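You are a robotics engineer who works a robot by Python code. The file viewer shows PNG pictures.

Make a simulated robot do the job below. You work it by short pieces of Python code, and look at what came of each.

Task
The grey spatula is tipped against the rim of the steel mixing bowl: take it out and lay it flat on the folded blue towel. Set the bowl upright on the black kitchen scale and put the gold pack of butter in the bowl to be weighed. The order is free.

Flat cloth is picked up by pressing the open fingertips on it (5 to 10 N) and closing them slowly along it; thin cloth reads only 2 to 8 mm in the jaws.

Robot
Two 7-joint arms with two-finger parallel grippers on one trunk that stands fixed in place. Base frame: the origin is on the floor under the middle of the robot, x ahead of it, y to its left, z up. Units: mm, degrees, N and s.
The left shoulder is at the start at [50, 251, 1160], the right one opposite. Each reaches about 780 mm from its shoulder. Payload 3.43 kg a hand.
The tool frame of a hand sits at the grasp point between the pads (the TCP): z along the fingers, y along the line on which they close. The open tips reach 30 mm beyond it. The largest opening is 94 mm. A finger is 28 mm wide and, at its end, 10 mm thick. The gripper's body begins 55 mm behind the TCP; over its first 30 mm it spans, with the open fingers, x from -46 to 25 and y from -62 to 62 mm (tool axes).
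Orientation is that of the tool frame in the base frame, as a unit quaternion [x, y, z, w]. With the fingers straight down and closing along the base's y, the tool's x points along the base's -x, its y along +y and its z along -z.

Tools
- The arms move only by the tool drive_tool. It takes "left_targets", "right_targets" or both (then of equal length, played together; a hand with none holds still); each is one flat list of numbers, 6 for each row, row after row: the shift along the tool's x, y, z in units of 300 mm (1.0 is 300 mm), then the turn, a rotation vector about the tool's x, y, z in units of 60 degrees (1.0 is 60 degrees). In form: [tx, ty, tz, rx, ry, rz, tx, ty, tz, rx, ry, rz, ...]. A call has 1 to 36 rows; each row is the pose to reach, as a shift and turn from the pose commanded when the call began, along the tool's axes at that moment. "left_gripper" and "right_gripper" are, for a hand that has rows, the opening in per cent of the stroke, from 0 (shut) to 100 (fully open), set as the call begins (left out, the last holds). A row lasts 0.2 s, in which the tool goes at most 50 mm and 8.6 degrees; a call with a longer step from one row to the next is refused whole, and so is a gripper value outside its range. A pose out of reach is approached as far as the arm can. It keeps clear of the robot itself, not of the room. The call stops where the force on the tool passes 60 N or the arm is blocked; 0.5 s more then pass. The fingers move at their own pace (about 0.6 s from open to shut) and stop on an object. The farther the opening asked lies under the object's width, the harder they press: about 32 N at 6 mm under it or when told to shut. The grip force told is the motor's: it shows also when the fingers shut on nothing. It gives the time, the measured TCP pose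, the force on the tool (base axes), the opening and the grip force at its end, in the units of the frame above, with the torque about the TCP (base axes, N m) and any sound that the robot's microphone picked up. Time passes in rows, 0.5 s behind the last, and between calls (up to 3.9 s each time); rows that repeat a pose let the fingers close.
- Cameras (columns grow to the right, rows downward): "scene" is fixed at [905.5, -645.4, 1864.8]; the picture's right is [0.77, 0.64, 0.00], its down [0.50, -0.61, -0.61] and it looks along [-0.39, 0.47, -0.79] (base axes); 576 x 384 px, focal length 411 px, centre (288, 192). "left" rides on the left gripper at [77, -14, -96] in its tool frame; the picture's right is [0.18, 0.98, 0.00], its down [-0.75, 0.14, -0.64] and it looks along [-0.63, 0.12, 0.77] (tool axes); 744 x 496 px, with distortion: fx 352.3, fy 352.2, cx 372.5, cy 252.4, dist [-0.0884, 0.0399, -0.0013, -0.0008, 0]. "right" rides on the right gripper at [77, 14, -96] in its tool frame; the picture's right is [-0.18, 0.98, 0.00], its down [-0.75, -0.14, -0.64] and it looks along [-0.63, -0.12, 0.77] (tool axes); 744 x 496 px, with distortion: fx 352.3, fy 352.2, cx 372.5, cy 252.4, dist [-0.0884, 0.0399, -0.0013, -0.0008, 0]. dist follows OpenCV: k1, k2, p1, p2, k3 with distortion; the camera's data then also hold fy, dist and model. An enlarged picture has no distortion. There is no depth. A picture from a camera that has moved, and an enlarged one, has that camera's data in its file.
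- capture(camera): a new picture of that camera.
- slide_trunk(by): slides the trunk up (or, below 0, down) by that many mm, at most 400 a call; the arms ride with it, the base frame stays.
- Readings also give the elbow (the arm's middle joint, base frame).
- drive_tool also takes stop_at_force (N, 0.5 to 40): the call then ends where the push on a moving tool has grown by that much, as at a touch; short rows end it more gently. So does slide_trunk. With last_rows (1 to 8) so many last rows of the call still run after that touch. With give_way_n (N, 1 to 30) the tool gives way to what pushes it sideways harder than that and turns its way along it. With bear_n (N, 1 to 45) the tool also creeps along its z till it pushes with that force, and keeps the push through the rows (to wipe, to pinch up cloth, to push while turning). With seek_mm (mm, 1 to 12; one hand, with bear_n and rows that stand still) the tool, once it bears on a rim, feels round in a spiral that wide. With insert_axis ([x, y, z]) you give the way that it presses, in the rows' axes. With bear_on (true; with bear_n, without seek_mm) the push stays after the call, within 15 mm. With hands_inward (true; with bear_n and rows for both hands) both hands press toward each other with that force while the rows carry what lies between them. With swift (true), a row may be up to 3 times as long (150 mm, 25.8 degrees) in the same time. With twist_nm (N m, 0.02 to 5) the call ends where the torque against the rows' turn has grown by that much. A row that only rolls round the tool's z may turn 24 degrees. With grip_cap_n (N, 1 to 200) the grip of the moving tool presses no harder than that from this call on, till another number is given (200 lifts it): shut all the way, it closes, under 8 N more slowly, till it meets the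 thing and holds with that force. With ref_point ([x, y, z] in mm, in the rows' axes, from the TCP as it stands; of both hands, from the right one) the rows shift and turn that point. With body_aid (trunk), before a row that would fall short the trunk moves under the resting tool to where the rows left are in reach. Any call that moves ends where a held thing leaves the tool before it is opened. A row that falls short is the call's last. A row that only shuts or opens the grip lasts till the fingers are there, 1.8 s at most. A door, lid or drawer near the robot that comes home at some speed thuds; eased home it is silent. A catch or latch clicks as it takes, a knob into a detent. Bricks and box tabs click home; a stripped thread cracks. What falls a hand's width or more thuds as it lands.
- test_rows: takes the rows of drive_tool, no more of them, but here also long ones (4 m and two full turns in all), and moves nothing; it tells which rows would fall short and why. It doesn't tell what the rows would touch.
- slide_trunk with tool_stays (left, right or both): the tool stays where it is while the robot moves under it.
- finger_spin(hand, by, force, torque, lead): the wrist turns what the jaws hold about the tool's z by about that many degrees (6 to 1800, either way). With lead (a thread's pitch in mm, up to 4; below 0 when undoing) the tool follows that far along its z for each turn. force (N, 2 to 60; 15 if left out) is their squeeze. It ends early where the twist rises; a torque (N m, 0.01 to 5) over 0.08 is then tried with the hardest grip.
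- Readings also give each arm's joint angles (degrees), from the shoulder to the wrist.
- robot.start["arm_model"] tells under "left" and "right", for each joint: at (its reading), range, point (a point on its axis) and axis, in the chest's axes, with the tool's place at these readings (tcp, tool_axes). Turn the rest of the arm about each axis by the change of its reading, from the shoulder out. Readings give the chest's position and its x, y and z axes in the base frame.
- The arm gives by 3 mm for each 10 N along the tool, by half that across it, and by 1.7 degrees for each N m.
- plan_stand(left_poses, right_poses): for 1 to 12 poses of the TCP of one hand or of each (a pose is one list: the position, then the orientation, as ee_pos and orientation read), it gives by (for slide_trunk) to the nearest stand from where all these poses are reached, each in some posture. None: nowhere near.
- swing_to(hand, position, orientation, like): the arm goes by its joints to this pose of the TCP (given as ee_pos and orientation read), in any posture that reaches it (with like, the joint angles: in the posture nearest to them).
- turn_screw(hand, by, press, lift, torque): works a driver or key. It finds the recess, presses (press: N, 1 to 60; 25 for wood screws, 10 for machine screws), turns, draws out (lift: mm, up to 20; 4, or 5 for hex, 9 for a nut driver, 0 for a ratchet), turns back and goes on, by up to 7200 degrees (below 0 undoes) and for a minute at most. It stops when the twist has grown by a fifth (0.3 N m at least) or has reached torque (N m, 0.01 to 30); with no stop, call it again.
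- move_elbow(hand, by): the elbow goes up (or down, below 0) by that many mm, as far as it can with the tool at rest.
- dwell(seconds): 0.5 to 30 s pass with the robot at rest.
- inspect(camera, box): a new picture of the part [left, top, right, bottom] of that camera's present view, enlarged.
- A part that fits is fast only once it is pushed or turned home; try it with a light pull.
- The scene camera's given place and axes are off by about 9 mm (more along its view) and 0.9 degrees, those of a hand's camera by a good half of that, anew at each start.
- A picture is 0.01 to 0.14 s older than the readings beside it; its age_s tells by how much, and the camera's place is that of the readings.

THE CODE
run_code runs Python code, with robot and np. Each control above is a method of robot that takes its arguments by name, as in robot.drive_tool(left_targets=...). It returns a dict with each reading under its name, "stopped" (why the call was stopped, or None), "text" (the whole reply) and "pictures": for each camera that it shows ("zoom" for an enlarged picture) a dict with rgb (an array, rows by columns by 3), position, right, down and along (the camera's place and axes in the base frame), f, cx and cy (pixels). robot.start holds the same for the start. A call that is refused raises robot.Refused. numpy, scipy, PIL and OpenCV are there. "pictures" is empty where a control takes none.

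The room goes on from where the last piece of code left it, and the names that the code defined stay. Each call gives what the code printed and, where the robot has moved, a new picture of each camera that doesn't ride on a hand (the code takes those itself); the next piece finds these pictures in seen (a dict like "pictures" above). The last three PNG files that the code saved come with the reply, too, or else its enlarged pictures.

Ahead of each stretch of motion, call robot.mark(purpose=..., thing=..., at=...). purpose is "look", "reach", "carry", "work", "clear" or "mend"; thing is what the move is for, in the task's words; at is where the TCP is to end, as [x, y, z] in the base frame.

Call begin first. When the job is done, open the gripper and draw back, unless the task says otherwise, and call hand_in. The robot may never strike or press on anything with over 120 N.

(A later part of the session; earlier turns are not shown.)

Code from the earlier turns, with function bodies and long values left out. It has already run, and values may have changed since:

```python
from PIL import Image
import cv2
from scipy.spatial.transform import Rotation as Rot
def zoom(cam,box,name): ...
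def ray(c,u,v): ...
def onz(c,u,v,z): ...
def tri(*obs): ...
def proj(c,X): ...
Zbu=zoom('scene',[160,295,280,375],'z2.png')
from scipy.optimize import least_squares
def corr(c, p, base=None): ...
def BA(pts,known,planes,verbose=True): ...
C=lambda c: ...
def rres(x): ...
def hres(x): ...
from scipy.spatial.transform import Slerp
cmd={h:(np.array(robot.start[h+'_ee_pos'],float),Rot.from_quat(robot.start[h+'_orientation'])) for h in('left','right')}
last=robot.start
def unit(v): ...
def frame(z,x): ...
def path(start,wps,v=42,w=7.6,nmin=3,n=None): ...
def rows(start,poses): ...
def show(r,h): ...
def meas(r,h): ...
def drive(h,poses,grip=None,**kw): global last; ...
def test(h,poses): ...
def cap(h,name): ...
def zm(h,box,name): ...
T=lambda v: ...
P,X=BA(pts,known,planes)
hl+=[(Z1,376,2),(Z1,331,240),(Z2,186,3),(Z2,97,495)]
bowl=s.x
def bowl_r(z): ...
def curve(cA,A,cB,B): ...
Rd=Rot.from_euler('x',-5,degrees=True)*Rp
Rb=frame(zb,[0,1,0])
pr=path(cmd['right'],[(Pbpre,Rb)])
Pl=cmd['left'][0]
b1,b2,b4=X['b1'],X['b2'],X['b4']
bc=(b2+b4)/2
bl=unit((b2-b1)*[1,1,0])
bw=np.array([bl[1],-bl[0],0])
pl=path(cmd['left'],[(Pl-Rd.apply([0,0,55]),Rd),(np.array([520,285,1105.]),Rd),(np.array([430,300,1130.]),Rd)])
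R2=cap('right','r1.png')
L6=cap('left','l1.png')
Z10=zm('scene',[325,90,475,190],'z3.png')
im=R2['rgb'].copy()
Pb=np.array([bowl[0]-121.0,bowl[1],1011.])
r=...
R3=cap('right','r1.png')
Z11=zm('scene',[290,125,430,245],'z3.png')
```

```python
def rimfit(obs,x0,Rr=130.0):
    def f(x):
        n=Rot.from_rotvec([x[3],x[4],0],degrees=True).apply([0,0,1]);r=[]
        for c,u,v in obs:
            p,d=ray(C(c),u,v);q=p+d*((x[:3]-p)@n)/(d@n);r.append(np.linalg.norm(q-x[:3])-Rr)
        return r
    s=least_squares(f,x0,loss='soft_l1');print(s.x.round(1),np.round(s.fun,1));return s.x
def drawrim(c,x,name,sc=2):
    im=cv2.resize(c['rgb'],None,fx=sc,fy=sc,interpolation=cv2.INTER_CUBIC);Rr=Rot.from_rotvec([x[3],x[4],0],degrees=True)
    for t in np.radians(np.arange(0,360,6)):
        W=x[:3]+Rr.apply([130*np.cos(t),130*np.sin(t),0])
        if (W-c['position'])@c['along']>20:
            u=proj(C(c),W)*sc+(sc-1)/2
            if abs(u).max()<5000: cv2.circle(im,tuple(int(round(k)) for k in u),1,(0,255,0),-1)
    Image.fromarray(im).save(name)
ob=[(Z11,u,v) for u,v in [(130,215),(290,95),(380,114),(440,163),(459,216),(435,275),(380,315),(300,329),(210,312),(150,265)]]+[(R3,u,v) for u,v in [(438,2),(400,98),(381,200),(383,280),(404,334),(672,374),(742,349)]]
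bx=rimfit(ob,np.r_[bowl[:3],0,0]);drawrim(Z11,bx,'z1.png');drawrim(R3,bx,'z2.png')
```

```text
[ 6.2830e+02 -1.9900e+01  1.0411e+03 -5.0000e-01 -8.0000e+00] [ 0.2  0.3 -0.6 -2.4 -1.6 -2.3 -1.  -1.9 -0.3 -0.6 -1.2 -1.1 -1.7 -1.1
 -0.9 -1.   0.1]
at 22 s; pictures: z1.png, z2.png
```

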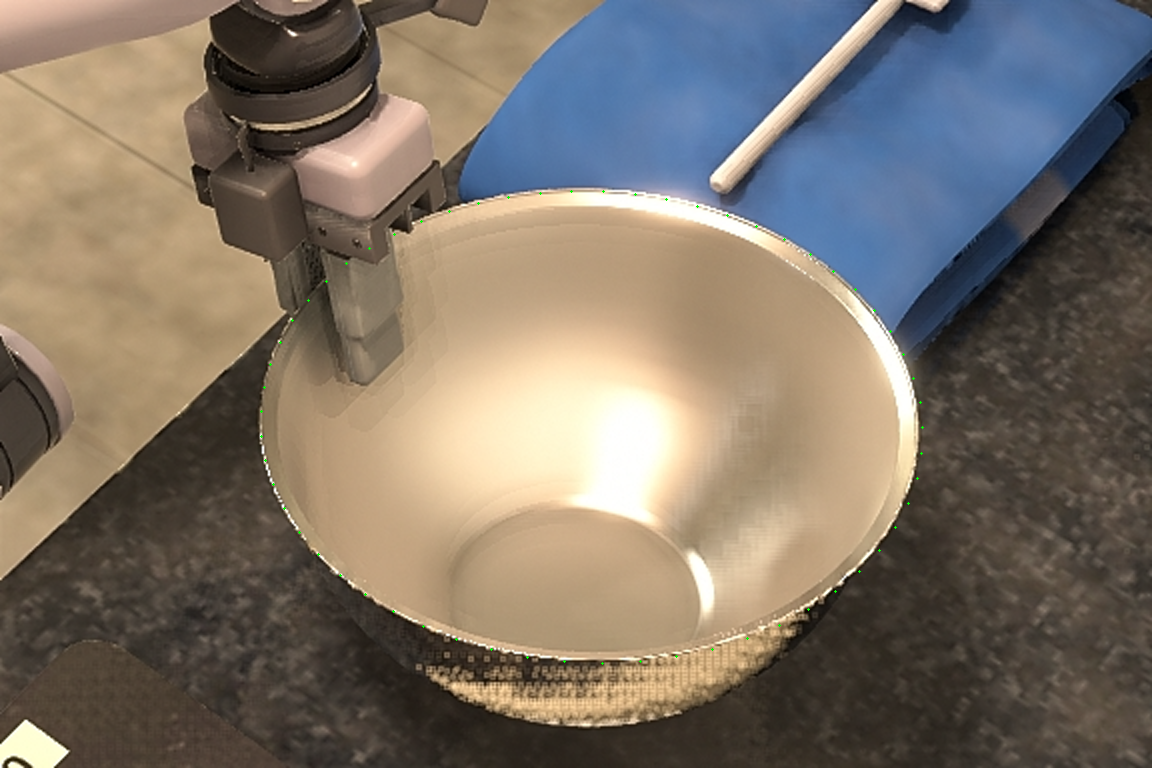

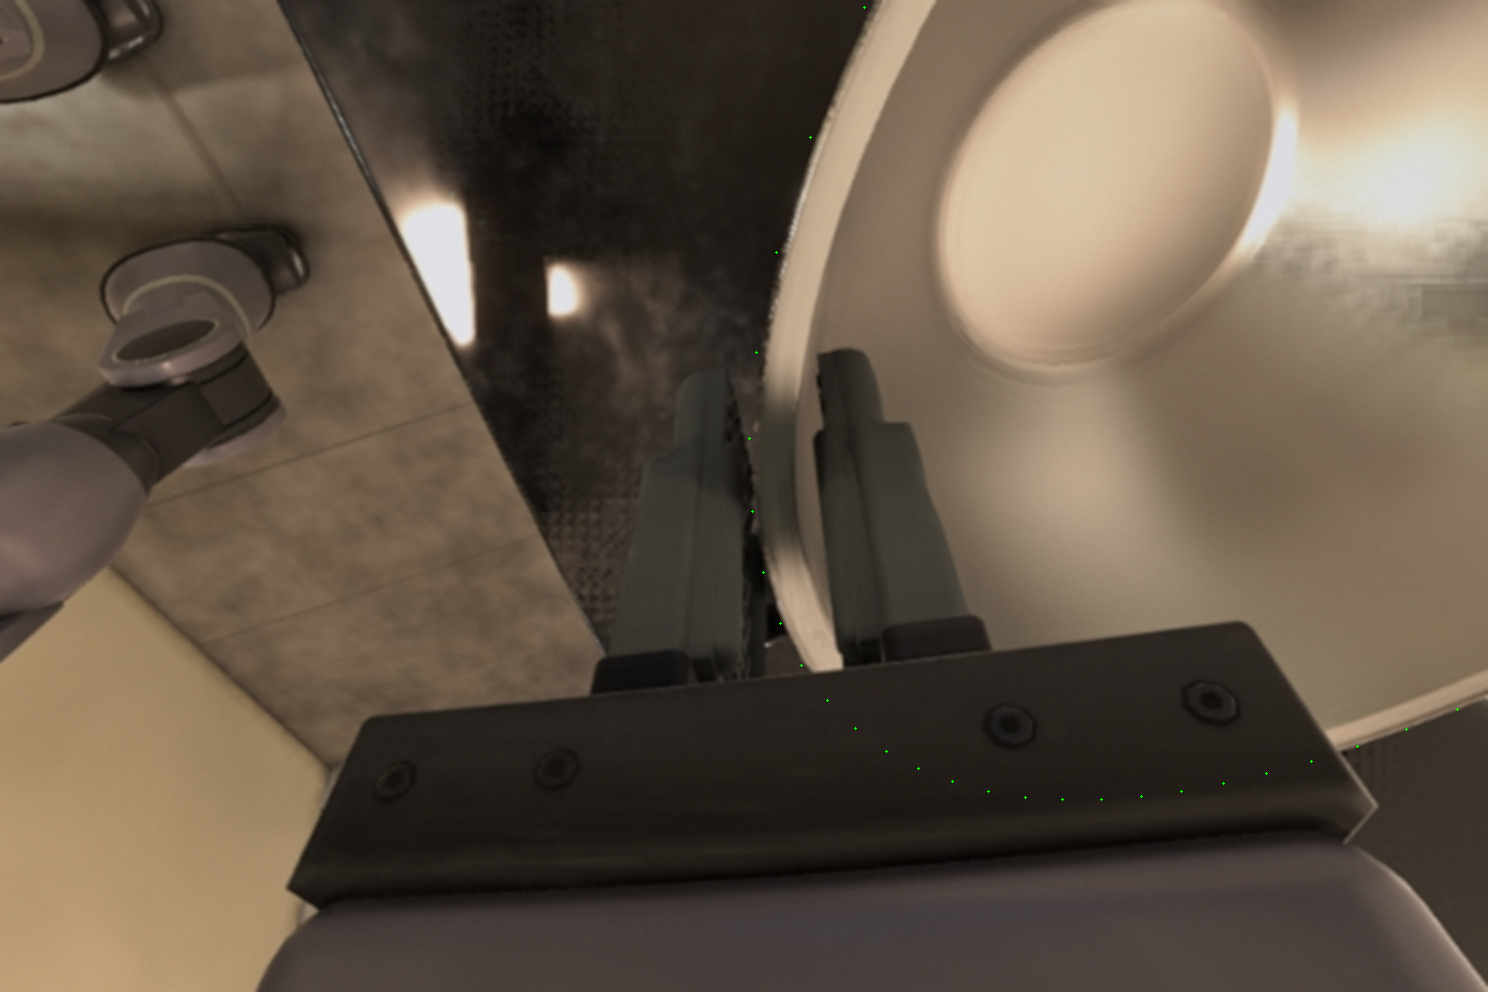

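```python
Rb2=Rot.from_euler('y',7.5,degrees=True)*Rb
Ps=np.array([479,-248.5,1034.])
p0=cmd['right'][0]
pc=path(cmd['right'],[(p0+[-1,-5,40],Rot.from_euler('y',3,degrees=True)*Rb),(np.array([497,-80,1076.]),Rb2),(np.array([484,-200,1074.]),Rb2),(Ps+[0,0,17],Rb2)],v=28,w=4)
print([p.round().tolist() for p,_ in pc])
robot.mark(purpose='carry',thing='steel mixing bowl',at=[float(x) for x in Ps.round()])
r=drive('right',pc)
R4=cap('right','r1.png')
Z12=zm('scene',[225,185,390,315],'z3.png')
```

```text
[[506.0, -17.0, 1021.0], [505.0, -19.0, 1041.0], [503.0, -32.0, 1062.0], [500.0, -56.0, 1072.0], [497.0, -82.0, 1076.0], [494.0, -107.0, 1076.0], [491.0, -133.0, 1076.0], [488.0, -159.0, 1075.0], [486.0, -185.0, 1075.0], [483.0, -211.0, 1072.0], [481.0, -230.0, 1063.0], [480.0, -242.0, 1055.0], [479.0, -248.0, 1051.0]]
t 25.1 stopped None {'ee_pos': [480.2, -247.7, 1052.4], 'orientation': [0.704, 0.706, 0.056, 0.06], 'force': [-0.5, -0.4, -2.8], 'ft_torque': [0.03, 0.38, 0.02], 'opening': 17.1, 'grip_force': 32.2, 'joint angles': [111.9, 47.5, -104.0, 100.0, -82.6, 84.2, -39.0], 'elbow': [251.9, -459.3, 1235.9]} [-0.6, 0.5, 1160.9]
  > right joints allow a turn about the tool's z of: [210.0, -130.0]
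  err [1.2 0.8 1.4] [-0.3  0.1  0.1]
at 25 s; pictures: scene, r1.png, z3.png
```

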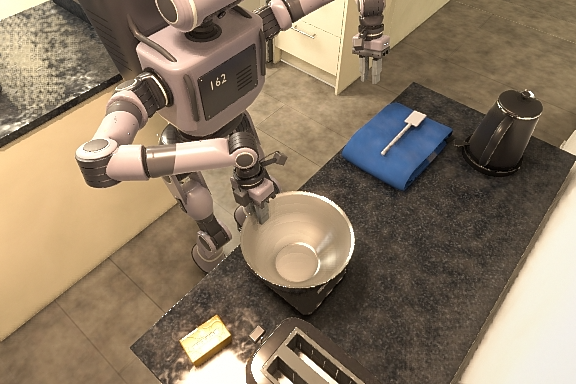

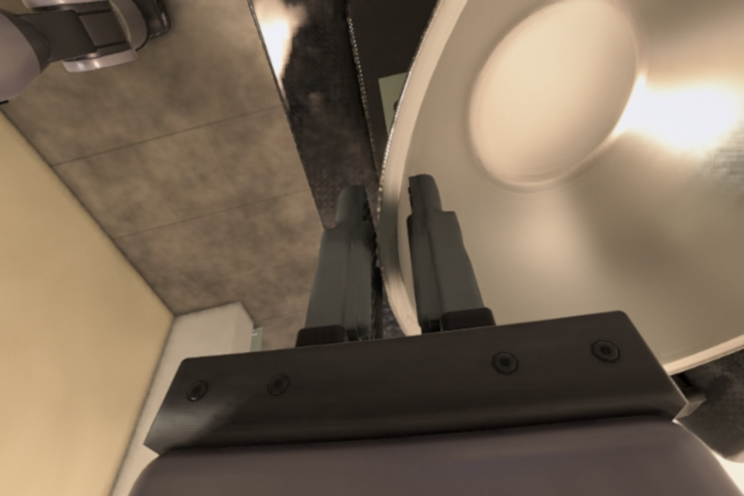

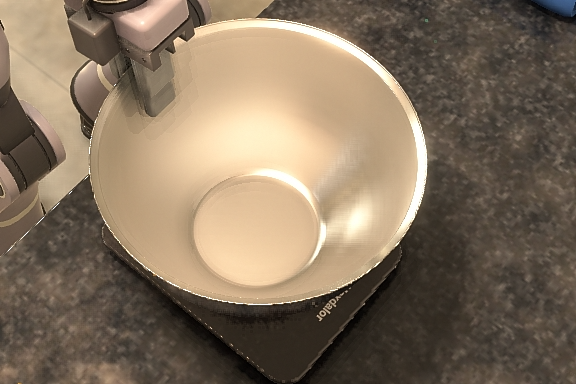

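```python
ob=[(Z12,u,v) for u,v in [(89,165),(255,18),(340,37),(405,95),(427,163),(405,235),(340,288),(260,304),(170,283),(110,230)]]+[(R4,u,v) for u,v in [(438,2),(400,98),(379,200),(383,280),(404,334),(672,374),(742,349)]]
bx=rimfit(ob,np.r_[604,-250,1065,0,0],129);drawrim(Z12,bx,'z1.png')
n_=Rot.from_rotvec([bx[3],bx[4],0],degrees=True).apply([0,0,1]);print('base centre',bx[:3]-128*n_)
```

```text
[ 6.0290e+02 -2.4930e+02  1.0691e+03 -2.0000e-01 -9.0000e-01] [ 0.3  0.6  0.2 -1.2  0.2  0.8  0.5 -0.5  0.   0.4  0.3  0.3  0.1 -0.2
 -0.4 -0.4  0.4]
base centre [ 604.95650553 -249.67338782  941.12801901]
at 25 s; pictures: z1.png
```

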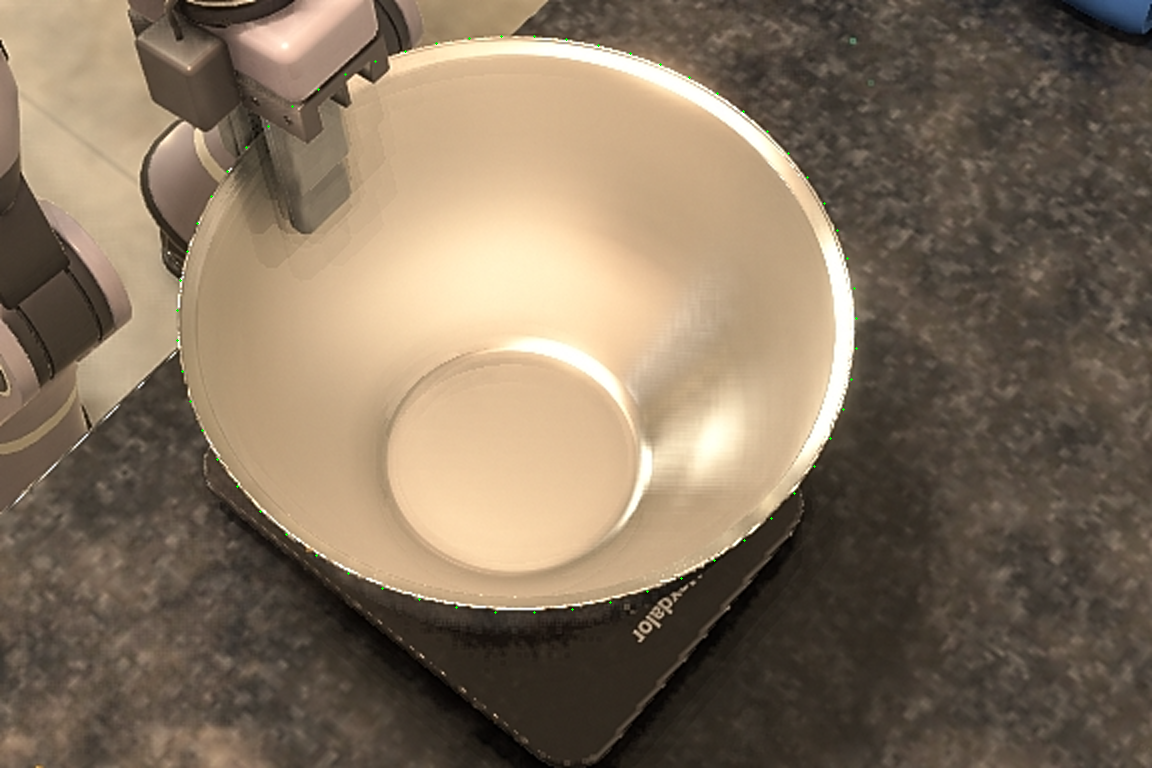

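```python
p0=cmd['right'][0];Rb3=Rot.from_euler('y',0.4,degrees=True)*Rb2
dz=[5,10,14,17,19.5,21.5,23.5,25.5,27.5,29.5]
r=drive('right',[(p0+[0.5,-1,-d],Rb3) for d in dz],stop_at_force=3)
R5=cap('right','r1.png')
Z13=zm('scene',[225,185,390,315],'z3.png')
```

```text
t 27.6 stopped stopped in row 10 (right hand): the force on the tool changed by as much as was asked; the commanded pose now lies on the row's line, as far along as the tool got {'ee_pos': [480.3, -248.8, 1028.0], 'orientation': [0.704, 0.705, 0.059, 0.059], 'force': [0.0, 0.0, -1.0], 'ft_torque': [0.04, 0.34, 0.0], 'opening': 17.1, 'grip_force': 32.1, 'joint angles': [109.1, 48.4, -104.9, 101.5, -85.1, 81.2, -38.3], 'elbow': [250.5, -460.3, 1224.2]} [-0.7, 0.6, 1160.9]
  > right joints allow a turn about the tool's z of: [210.0, -130.0]
  > stopped in row 10 (right hand): the force on the tool changed by as much as was asked; the commanded pose now lies on the row's line, as far along as the tool got
  err [0.8 0.7 6.5] [-0.  -0.5  0.1]
at 28 s; pictures: scene, r1.png, z3.png
```

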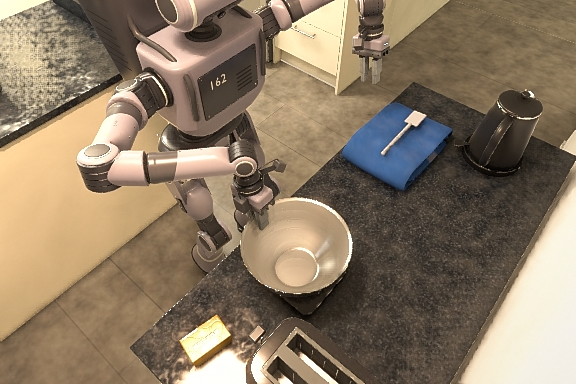

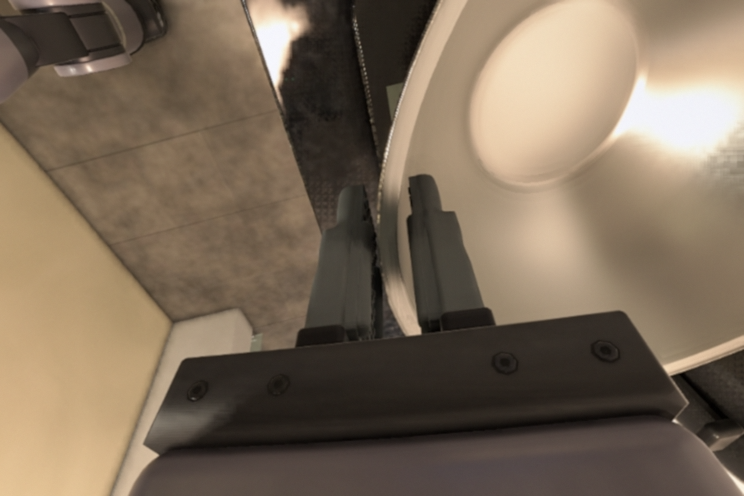

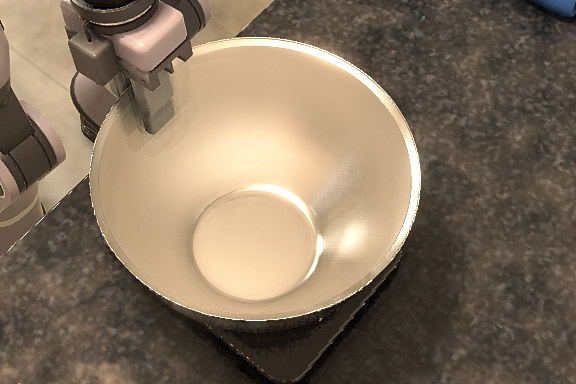

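```python
p0,r0=cmd['right']
Pup=p0+np.array([-14,-6,74.])
robot.mark(purpose='clear',thing='steel mixing bowl',at=[float(x) for x in Pup.round()])
r=drive('right',[(p0,r0)]*3+path(cmd['right'],[(Pup,r0)],v=35),grip=88)
ro=np.radians(6);zbu=np.array([0,0,-1.])*np.cos(ro)+bw*np.sin(ro);Rbu=frame(zbu,bl)
Pbu=np.array([bc[0],bc[1],921.])-zbu*19
Pbupre=Pbu-zbu*75
slb=Slerp([0,1],Rot.concatenate([r0,Rbu]))
pb=path(cmd['right'],[(np.array([488,-385,1102.]),slb(0.5)),(np.array([535,-495,1068.]),slb(0.95)),(Pbupre,Rbu)])
print(Pbu,[p.round().tolist() for p,_ in pb]);test('right',pb+[(Pbu,Rbu)])
R6=cap('right','r1.png')
Z14=zm('scene',[225,185,390,315],'z3.png')
```

```text
t 31.1 stopped None {'ee_pos': [467.5, -252.8, 1101.4], 'orientation': [0.704, 0.705, 0.057, 0.056], 'force': [0.0, -0.2, 0.6], 'ft_torque': [-0.06, -0.02, -0.01], 'opening': 82.6, 'grip_force': 0.1, 'joint angles': [115.8, 48.9, -99.8, 99.9, -78.7, 90.9, -39.8], 'elbow': [238.7, -461.1, 1248.7]} [-0.9, 0.7, 1160.9]
  > right joints allow a turn about the tool's z of: [210.0, -130.0]
  err [ 1.2  2.  -0.6] [0.1 0.4 0. ]
[ 564.68156692 -524.48490063  939.89591601] [[467.0, -271.0, 1102.0], [471.0, -302.0, 1102.0], [478.0, -343.0, 1102.0], [488.0, -383.0, 1102.0], [500.0, -422.0, 1098.0], [516.0, -459.0, 1087.0], [533.0, -492.0, 1070.0], [547.0, -512.0, 1045.0], [554.0, -520.0, 1025.0], [557.0, -523.0, 1014.0]]
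every row is in reach
at 31 s; pictures: scene, r1.png, z3.png
```

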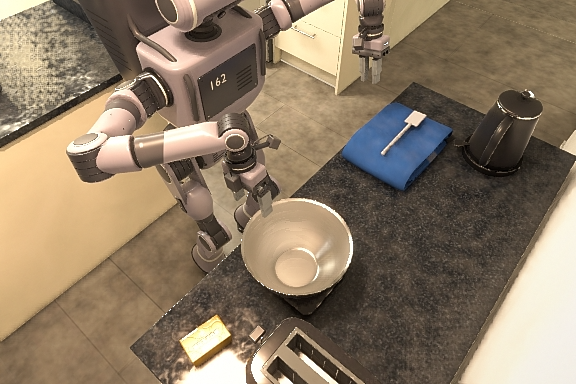

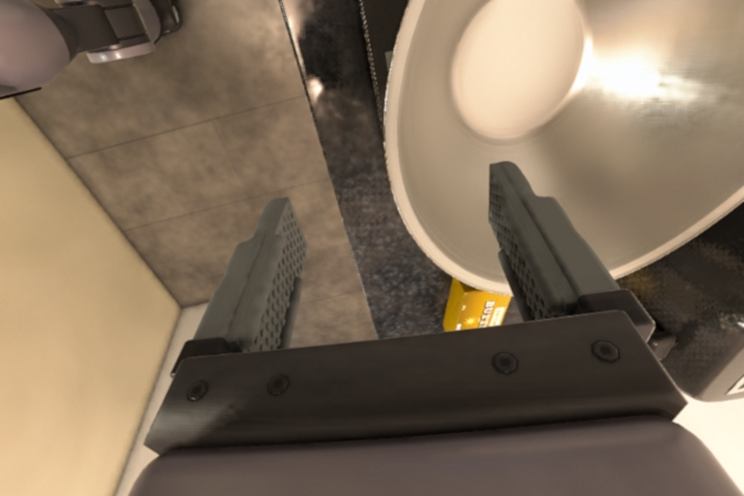

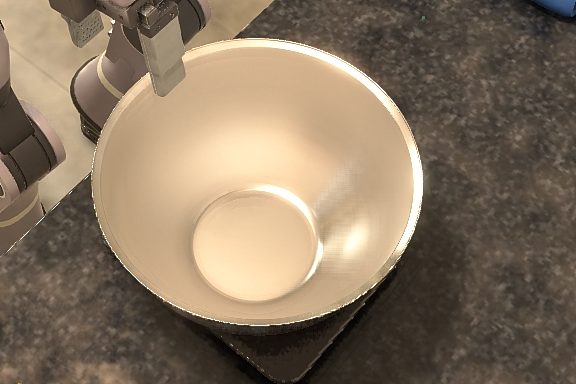

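```python
ob=[(Z14,u,v) for u,v in [(91,182),(255,38),(423,185),(260,326)]]+[(R6,u,v) for u,v in [(408,2),(384,120),(405,228),(450,276),(500,295),(620,278),(690,241),(742,202)]]
bx=rimfit(ob,np.r_[604,-250,1045,0,0],129.5)
robot.mark(purpose='reach',thing='gold pack of butter',at=[float(x) for x in Pbu.round()])
r=drive('right',pb)
R7=cap('right',None)
im=R7['rgb'].copy()
for q in (b1,b2,b4,b2+b4-b1):
    u=proj(C(R7),q);cv2.circle(im,tuple(int(round(k)) for k in u),2,(0,255,0),-1)
Image.fromarray(im).save('r1.png')
Z15=zm('scene',[150,240,330,380],'z3.png')
```

```text
[ 6.0470e+02 -2.5150e+02  1.0433e+03 -1.0000e-01  3.0000e-01] [ 0.1  0.2 -0.   0.1 -0.  -0.1  0.5 -0.2 -0.5  0.2  0.7 -0.6]
t 33.5 stopped None {'ee_pos': [554.7, -526.0, 1010.1], 'orientation': [0.777, 0.628, 0.032, 0.039], 'force': [0.0, -0.3, -0.2], 'ft_torque': [0.01, 0.0, -0.01], 'opening': 82.6, 'grip_force': 0.1, 'joint angles': [101.2, 50.3, -105.3, 44.4, -80.9, 84.8, -84.8], 'elbow': [251.8, -469.0, 1194.2]} [1.0, -0.5, 1158.9]
  > right joints allow a turn about the tool's z of: [260.0, -80.0]
  err [-2.3 -3.2 -4.4] [ 0.1  0.2 -0.1]
at 34 s; pictures: scene, r1.png, z3.png
```

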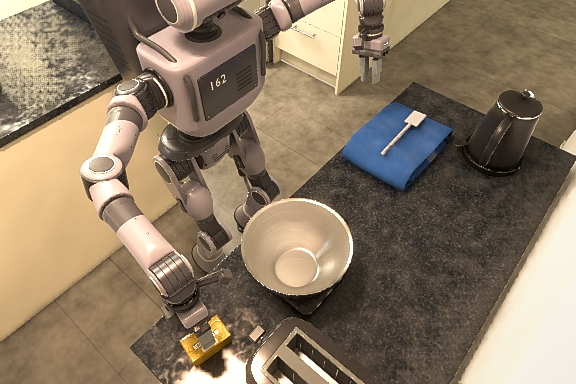

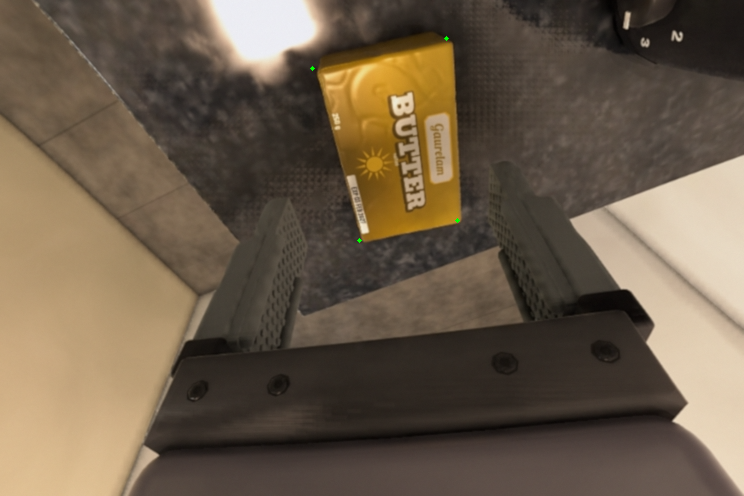

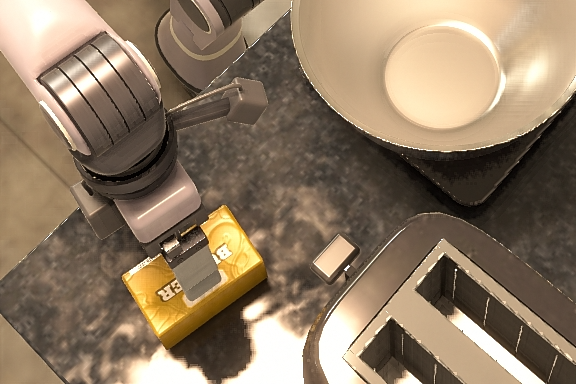

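```python
q=np.array([onz(C(R7),u,v,938) for u,v in [(318,69),(452,40),(461,222),(363,241)]]);print(q.round(1),q.mean(0))
bc2=q.mean(0)
Pbu=np.array([bc2[0]+0.5,bc2[1]+1,922.])-zbu*19
robot.mark(purpose='reach',thing='gold pack of butter',at=[float(x) for x in Pbu.round()])
r=drive('right',path(cmd['right'],[(Pbu,Rbu)],v=28))
if not r['stopped'] and np.linalg.norm(r['right_force'])<3:
    r=drive('right',[cmd['right']]*3,grip=0,grip_cap_n=15)
R8=cap('right','r1.png')
Z16=zm('scene',[150,270,300,384],'z3.png')
```

```text
[[ 549.8 -472.6  938. ]
 [ 608.2 -485.5  938. ]
 [ 587.8 -582.2  938. ]
 [ 529.  -568.4  938. ]] [ 568.71955049 -527.17445947  938.        ]
t 35.0 stopped None {'ee_pos': [565.9, -527.2, 939.3], 'orientation': [0.777, 0.628, 0.032, 0.039], 'force': [-0.3, 0.0, -0.1], 'ft_torque': [0.01, -0.01, 0.02], 'opening': 82.6, 'grip_force': 0.0, 'joint angles': [91.4, 46.4, -104.1, 37.1, -79.2, 77.2, -88.1], 'elbow': [266.9, -453.4, 1158.2]} [1.0, -0.5, 1158.9]
  > right joints allow a turn about the tool's z of: [260.0, -80.0]
  err [-1.4 -1.4 -1.6] [ 0.1  0.2 -0.1]
t 36.7 stopped None {'ee_pos': [566.1, -527.3, 939.5], 'orientation': [0.777, 0.628, 0.032, 0.039], 'force': [0.2, -0.2, 0.2], 'mean force': [0.37, -0.15, -0.08], 'ft_torque': [0.03, 0.03, -0.01], 'opening': 67.2, 'grip_force': 12.4, 'joint angles': [91.4, 46.3, -104.1, 36.9, -79.1, 77.3, -88.2], 'elbow': [271.5, -452.7, 1158.0]} [1.0, -0.5, 1158.9]
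  > right joints allow a turn about the tool's z of: [260.0, -80.0]
  err [-1.2 -1.5 -1.4] [ 0.1  0.2 -0.1]
at 37 s; pictures: scene, r1.png, z3.png
```

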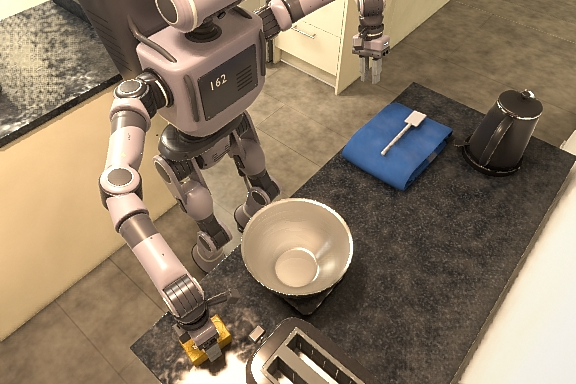

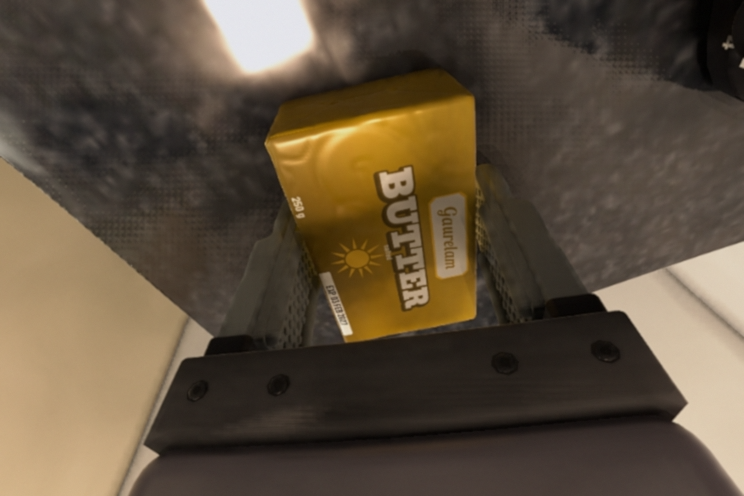

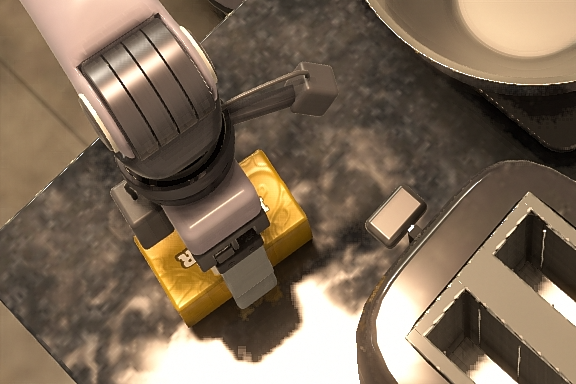

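```python
Rv=frame([0,0,-1],bl);slv=Slerp([0,1],Rot.concatenate([Rbu,Rv]))
p0=cmd['right'][0]
Pin=np.array([bx[0],bx[1],985.])
pc=path(cmd['right'],[(p0+[-6,2,60],Rbu),(np.array([560,-470,1100.]),slv(0.1)),(np.array([580,-365,1122.]),slv(0.4)),(np.array([600,-268,1085.]),slv(0.85)),(Pin,Rv)],v=36)
box=np.array([[x,y,z] for x in np.linspace(-50,50,9) for y in(-31,0,31) for z in(0,43)]+[[x,y,z] for x in(-14,14) for y in(-48,48) for z in(0,30)]+[[x,y,-55] for x in(-46,25) for y in(-62,62)]+[[100,14,-96],[80,14,-80]])
zz=np.linspace(897,1026,60);prof=np.c_[np.interp(zz,[897,900,918,936,954,972,990,1017,1026],[56,60,78,92,103,111,117,123,130]),zz+18]
for p,r_ in pc:
    W=p+r_.apply(box);rz=np.c_[np.hypot(W[:,0]-bx[0],W[:,1]-bx[1]),W[:,2]]
    print(p.round(),np.linalg.norm(rz[:,None]-prof[None],axis=2).min().round())
t=robot.test_rows(right_targets=rows(cmd['right'],pc+[(Pin-[0,0,30],Rv)]))['text'];print(t)
```

```text
[ 566. -526.  954.] 48.0
[ 563. -525.  979.] 57.0
[ 561. -522. 1013.] 79.0
[ 561. -512. 1045.] 84.0
[ 560. -496. 1074.] 70.0
[ 560. -473. 1098.] 48.0
[ 563. -442. 1110.] 27.0
[ 570. -410. 1118.] 28.0
[ 577. -378. 1122.] 33.0
[ 584. -345. 1120.] 32.0
[ 590. -313. 1112.] 27.0
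[ 597. -283. 1099.] 40.0
[ 601. -263. 1073.] 51.0
[ 603. -256. 1041.] 47.0
[ 604. -253. 1013.] 35.0
[ 605. -252.  994.] 24.0
[ 605. -252.  985.] 18.0
every row is in reach
at 37 s; pictures: scene
```

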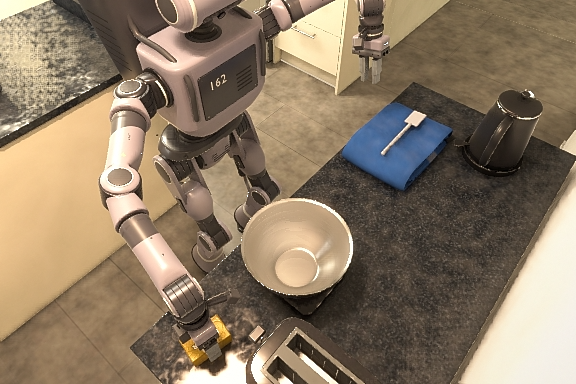

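```python
robot.mark(purpose='carry',thing='gold pack of butter',at=[float(round(bx[0])),float(round(bx[1])),960.])
r=drive('right',pc)
R9=cap('right','r1.png')
Z17=zm('scene',[225,185,390,315],'z3.png')
```

```text
t 39.1 stopped stopped in row 10 (right hand): the held thing left the tool; the commanded pose is now the measured one {'ee_pos': [574.0, -393.9, 1115.5], 'orientation': [0.777, 0.629, 0.02, 0.027], 'force': [-0.9, -0.4, 0.2], 'ft_torque': [0.06, -0.02, 0.0], 'opening': 45.6, 'grip_force': 0.0, 'joint angles': [110.4, 38.3, -101.4, 49.0, -80.5, 97.9, -68.1], 'elbow': [280.9, -418.5, 1246.2]} [-0.8, -0.4, 1163.6]
  > right joints allow a turn about the tool's z of: [240.0, -100.0]
  > stopped in row 10 (right hand): the held thing left the tool; the commanded pose is now the measured one
  err [ -30.7 -142.4  130.5] [-1.  -3.7  0. ]
at 40 s; pictures: scene, r1.png, z3.png
```

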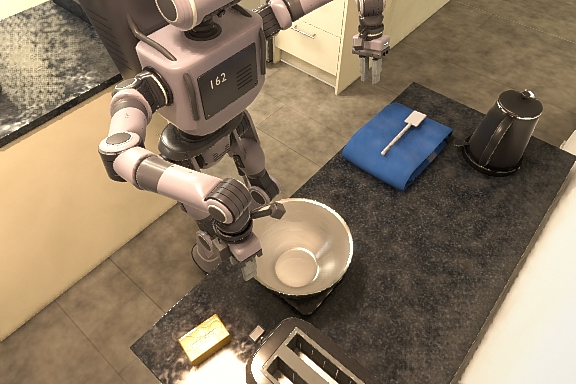

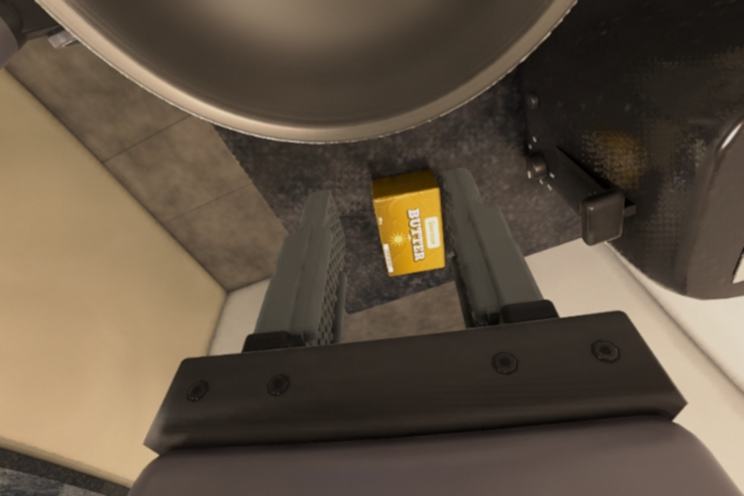

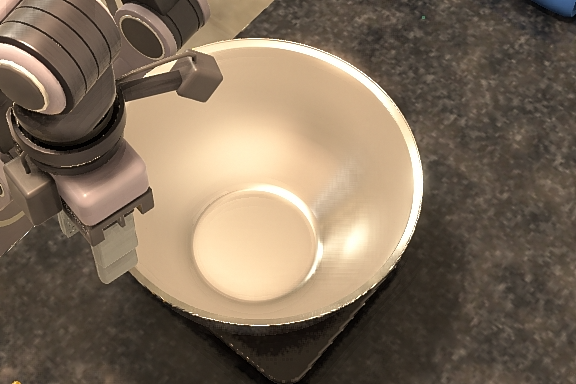

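```python
Z18=zm('scene',[160,295,280,375],'z1.png')
Z19=zm('right',[340,160,490,290],'z2.png')
```

```text
at 41 s; pictures: z1.png, z2.png
```

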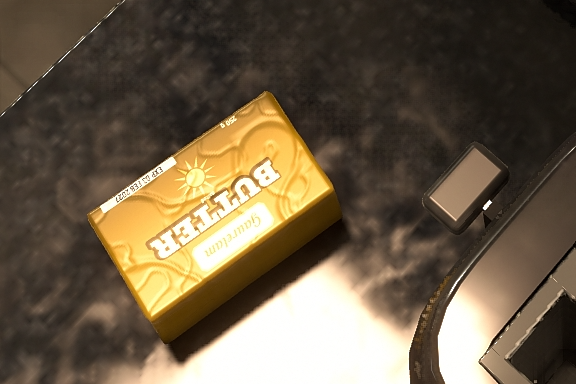

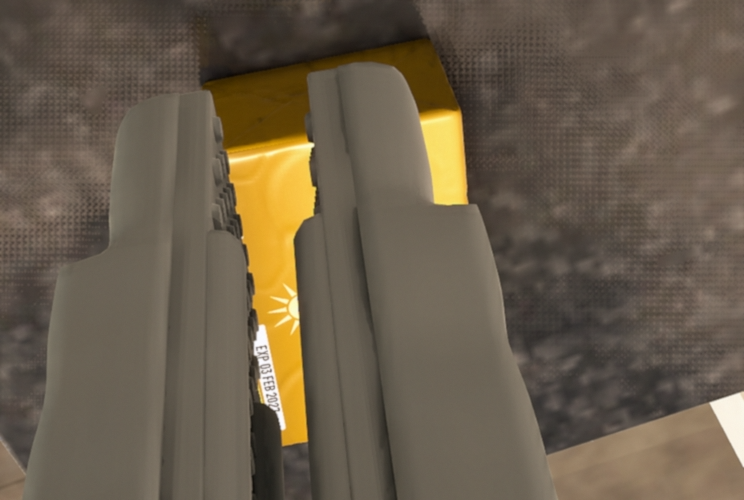

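```python
qa=onz(C(Zbu),201,181,938);qb=onz(C(Z18),195,177,938);print(qb-qa)
q=np.array([onz(C(R9),u,v,938) for u,v in [(373,198),(438,187),(445,266),(389,277)]]);print(q.round(1),q.mean(0))
bc3=bc2+(qb-qa);print(bc3)
Pbu=np.array([bc3[0]+1,bc3[1]+1.5,922.])-zbu*19
robot.mark(purpose='mend',thing='gold pack of butter',at=[float(x) for x in Pbu.round()])
r=drive('right',path(cmd['right'],[(np.array([560,-485,1080.]),Rbu),(Pbu-zbu*62,Rbu)],v=36),grip=88,grip_cap_n=200)
if not r['stopped'] and r['right_opening']>80:
    r=drive('right',path(cmd['right'],[(Pbu,Rbu)],v=28))
    if not r['stopped'] and np.linalg.norm(r['right_force'])<3:
        r=drive('right',[cmd['right']]*3,grip=0,grip_cap_n=26)
R10=cap('right','r1.png')
Z16=zm('scene',[150,270,300,384],'z3.png')
```

```text
[-3.55498410e+00 -5.31727881e-01  1.13686838e-13]
[[ 548.2 -471.2  938. ]
 [ 606.2 -485.2  938. ]
 [ 586.5 -581.9  938. ]
 [ 525.8 -570.3  938. ]] [ 566.70446493 -527.16394762  938.        ]
[ 565.1645664  -527.70618735  938.        ]
t 43.1 stopped None {'ee_pos': [558.5, -522.8, 1003.9], 'orientation': [0.776, 0.629, 0.032, 0.039], 'force': [0.5, 0.7, -0.1], 'ft_torque': [-0.02, 0.01, 0.03], 'opening': 82.7, 'grip_force': 0.1, 'joint angles': [98.3, 49.7, -101.5, 43.3, -83.1, 84.6, -84.9], 'elbow': [258.4, -466.5, 1189.6]} [-1.0, -0.2, 1162.8]
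  > right joints allow a turn about the tool's z of: [250.0, -80.0]
  err [0.6 1.6 1.3] [0.1 0.2 0.1]
t 44.5 stopped None {'ee_pos': [565.8, -525.5, 943.4], 'orientation': [0.776, 0.629, 0.031, 0.038], 'force': [0.4, -0.4, -0.5], 'ft_torque': [-0.01, 0.02, 0.0], 'opening': 82.7, 'grip_force': 0.0, 'joint angles': [90.3, 47.1, -100.7, 38.3, -81.9, 78.0, -87.2], 'elbow': [265.8, -457.0, 1162.1]} [-0.9, -0.1, 1162.8]
  > right joints allow a turn about the tool's z of: [260.0, -80.0]
  err [1.6 0.3 2.5] [0.1 0.4 0.1]
t 46.0 stopped None {'ee_pos': [565.5, -525.0, 943.6], 'orientation': [0.775, 0.63, 0.032, 0.042], 'force': [0.5, -0.6, 0.0], 'mean force': [0.09, -0.1, 0.24], 'ft_torque': [0.17, 0.02, -0.01], 'opening': 63.9, 'grip_force': 25.2, 'joint angles': [90.5, 47.4, -100.8, 39.1, -82.1, 77.7, -86.8], 'elbow': [265.5, -456.8, 1158.8]} [-0.9, -0.2, 1162.8]
  > right joints allow a turn about the tool's z of: [260.0, -80.0]
  err [1.3 0.8 2.7] [-0.2 -0.   0.2]
at 46 s; pictures: scene, r1.png, z3.png
```

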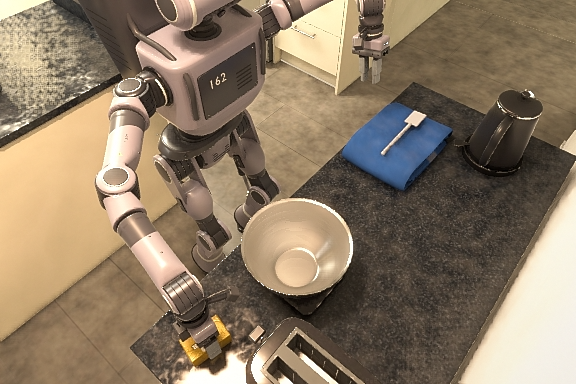

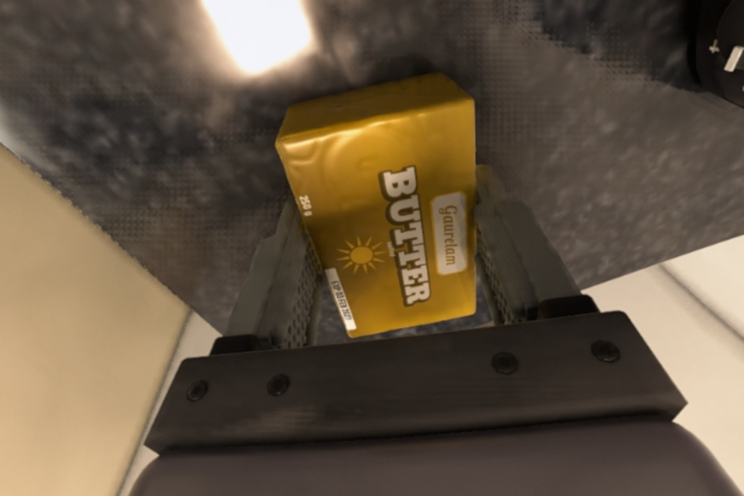

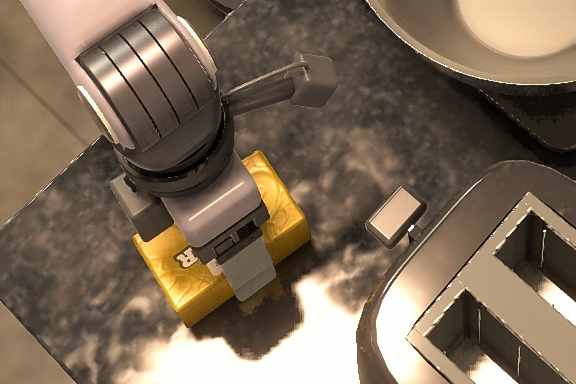

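```python
p0=cmd['right'][0]
robot.mark(purpose='carry',thing='gold pack of butter',at=[float(round(bx[0])),float(round(bx[1])),962.])
r=drive('right',[(p0+[-1,0,6],Rbu),(p0+[-2,0,18],Rbu),(p0+[-3,1,32],Rbu),(p0+[-4,1,40],Rbu)])
R11=cap('right','r1.png')
Z20=zm('scene',[150,270,300,384],'z3.png')
```

```text
t 47.2 stopped None {'ee_pos': [558.4, -524.7, 982.7], 'orientation': [0.776, 0.628, 0.031, 0.043], 'force': [-0.3, 0.7, -2.3], 'ft_torque': [0.02, -0.03, 0.01], 'opening': 63.9, 'grip_force': 24.9, 'joint angles': [95.5, 50.1, -100.7, 43.9, -83.7, 82.0, -84.6], 'elbow': [254.5, -465.1, 1177.7]} [-0.8, -0.3, 1162.8]
  > right joints allow a turn about the tool's z of: [260.0, -80.0]
  err [-1.8  0.1  1.8] [-0.3  0.  -0. ]
at 47 s; pictures: scene, r1.png, z3.png
```

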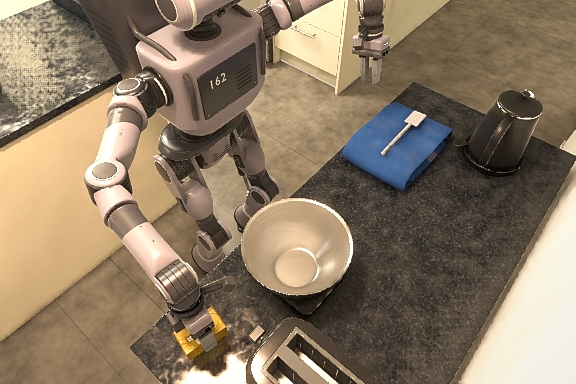

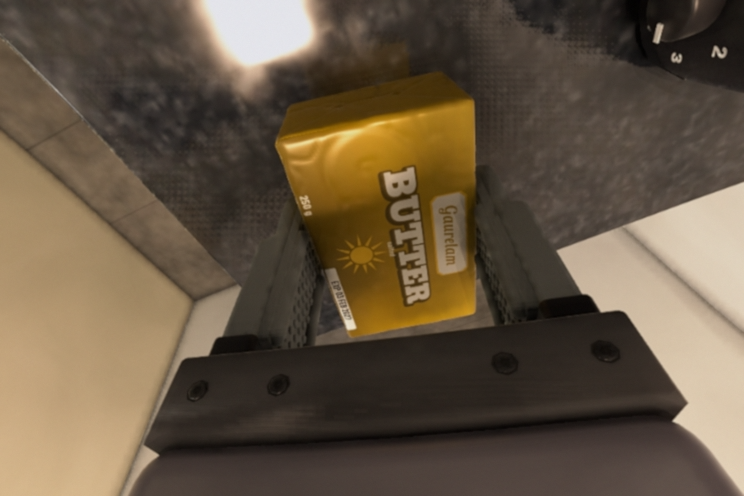

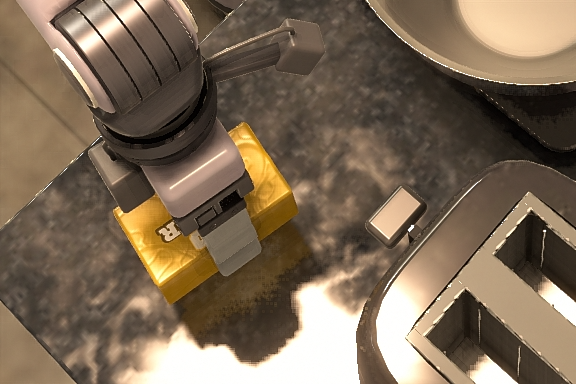

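```python
def pnp(c,uv,m):
    Q=np.array([[49.5,-30.2,0],[49.5,30.2,0],[-49.5,30.2,0],[-49.5,-30.2,0]])
    def f(x):
        W=m[0]+m[1].apply(x[:3]+Rot.from_rotvec(x[3:],degrees=True).apply(Q))
        return np.concatenate([proj(C(c),w)-u for w,u in zip(W,uv)])
    s=least_squares(f,np.zeros(6));Rw=m[1]*Rot.from_rotvec(s.x[3:],degrees=True);print(s.x.round(1),s.fun.round(1),'normal',Rw.apply([0,0,-1]).round(3));return s.x
m=meas(last,'right')
xb=pnp(R11,[(276,141),(474,100),(476,313),(351,337)],m)
pnp(R8,[(265,141),(475,96),(476,319),(345,343)],(np.array([566.1,-527.3,939.5]),Rot.from_quat([0.777,0.628,0.032,0.039])))
```

```text
[-2.4  3.3  5.3  4.5  0.3 -0.2] [ 0.4  0.8  0.  -0.9 -0.4  0.7 -0.2 -0.5] normal [-0.027  0.007  1.   ]
[-0.5  1.5  1.8  4.8  0.4 -0. ] [-0.1 -0.   0.1 -0.2 -0.8  0.3  0.9 -0. ] normal [-0.019 -0.003  1.   ]
at 47 s; pictures: none, as the robot has not moved
```

```python
off=m[1].apply(xb[:3]);print(off)
p0=cmd['right'][0]
Pin=np.array([bx[0]-off[0],bx[1]-off[1],984.])
pc=path(cmd['right'],[(np.array([558,-515,1045.]),Rbu),(np.array([560,-468,1106.]),Rbu),(np.array([578,-362,1127.]),Rbu),(np.array([597,-264,1088.]),Rbu),(Pin,Rbu)],v=34)
box[:54,2]+=4
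for p,r_ in pc:
    W=p+r_.apply(box);rz=np.c_[np.hypot(W[:,0]-bx[0],W[:,1]-bx[1]),W[:,2]]
    print(p.round(),np.linalg.norm(rz[:,None]-prof[None],axis=2).min().round())
t=robot.test_rows(right_targets=rows(cmd['right'],pc+[(Pin-[0,0,30],Rbu)]))['text'];print(t)
if 'every row' in t:
    r=drive('right',pc)
    R12=cap('right','r1.png')
    Z21=zm('scene',[225,185,390,315],'z3.png')
```

```text
[ 3.23966548 -3.19449643 -4.95726057]
[ 560. -524.  993.] 66.0
[ 559. -521. 1017.] 83.0
[ 558. -514. 1048.] 87.0
[ 558. -500. 1076.] 74.0
[ 559. -478. 1100.] 52.0
[ 562. -450. 1113.] 31.0
[ 567. -419. 1121.] 27.0
[ 573. -389. 1125.] 31.0
[ 579. -358. 1127.] 33.0
[ 585. -327. 1122.] 28.0
[ 590. -297. 1112.] 33.0
[ 596. -270. 1096.] 48.0
[ 599. -257. 1068.] 53.0
[ 601. -251. 1037.] 45.0
[ 601. -249. 1010.] 30.0
[ 601. -248.  993.] 17.0
[ 601. -248.  984.] 11.0
every row is in reach
t 51.1 stopped None {'ee_pos': [601.5, -246.4, 984.1], 'orientation': [0.776, 0.628, 0.031, 0.043], 'force': [0.0, -0.3, -1.8], 'ft_torque': [0.0, 0.02, 0.0], 'opening': 63.9, 'grip_force': 25.4, 'joint angles': [97.4, 26.7, -103.3, 57.8, -83.4, 80.9, -47.6], 'elbow': [322.6, -368.7, 1193.4]} [-0.7, -0.2, 1162.8]
  > right joints allow a turn about the tool's z of: [220.0, -120.0]
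  err [0.  1.9 0.1] [-0.3  0.  -0. ]
at 51 s; pictures: scene, r1.png, z3.png
```

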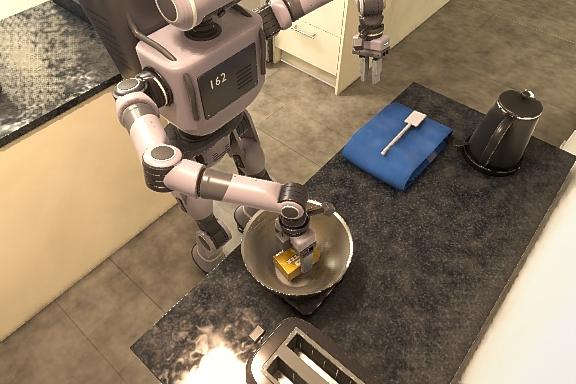

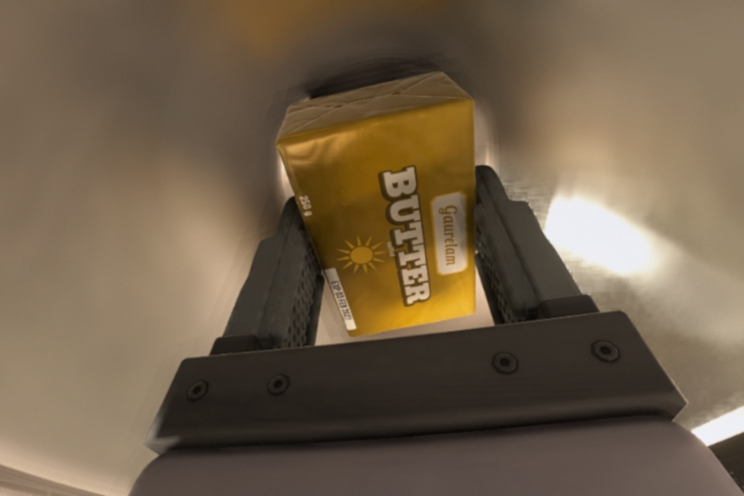

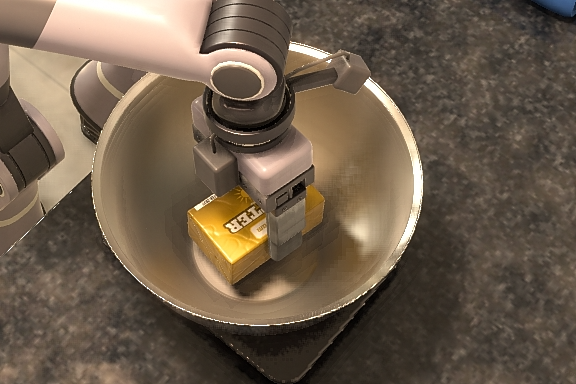

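```python
p0=cmd['right'][0]
dz=[5,9,12,14.5,17,19,21,23,25,27,29,31]
r=drive('right',[(p0+[0,-1.5,-d],Rbu) for d in dz],stop_at_force=3)
R13=cap('right','r1.png')
Z22=zm('scene',[225,185,390,315],'z3.png')
```

```text
t 52.8 stopped stopped in row 6 (right hand): the force on the tool changed by as much as was asked; the commanded pose now lies on the row's line, as far along as the tool got {'ee_pos': [603.1, -248.6, 969.4], 'orientation': [0.776, 0.629, 0.031, 0.042], 'force': [-0.2, -0.6, -2.0], 'ft_torque': [-0.01, 0.01, -0.03], 'opening': 63.9, 'grip_force': 24.8, 'joint angles': [95.8, 26.6, -103.5, 57.0, -84.0, 79.4, -48.2], 'elbow': [325.3, -367.5, 1185.2]} [-0.7, -0.2, 1162.8]
  > right joints allow a turn about the tool's z of: [220.0, -120.0]
  > stopped in row 6 (right hand): the force on the tool changed by as much as was asked; the commanded pose now lies on the row's line, as far along as the tool got
  err [ 1.6  1.2 16.4] [-0.3  0.1  0.1]
at 53 s; pictures: scene, r1.png, z3.png
```

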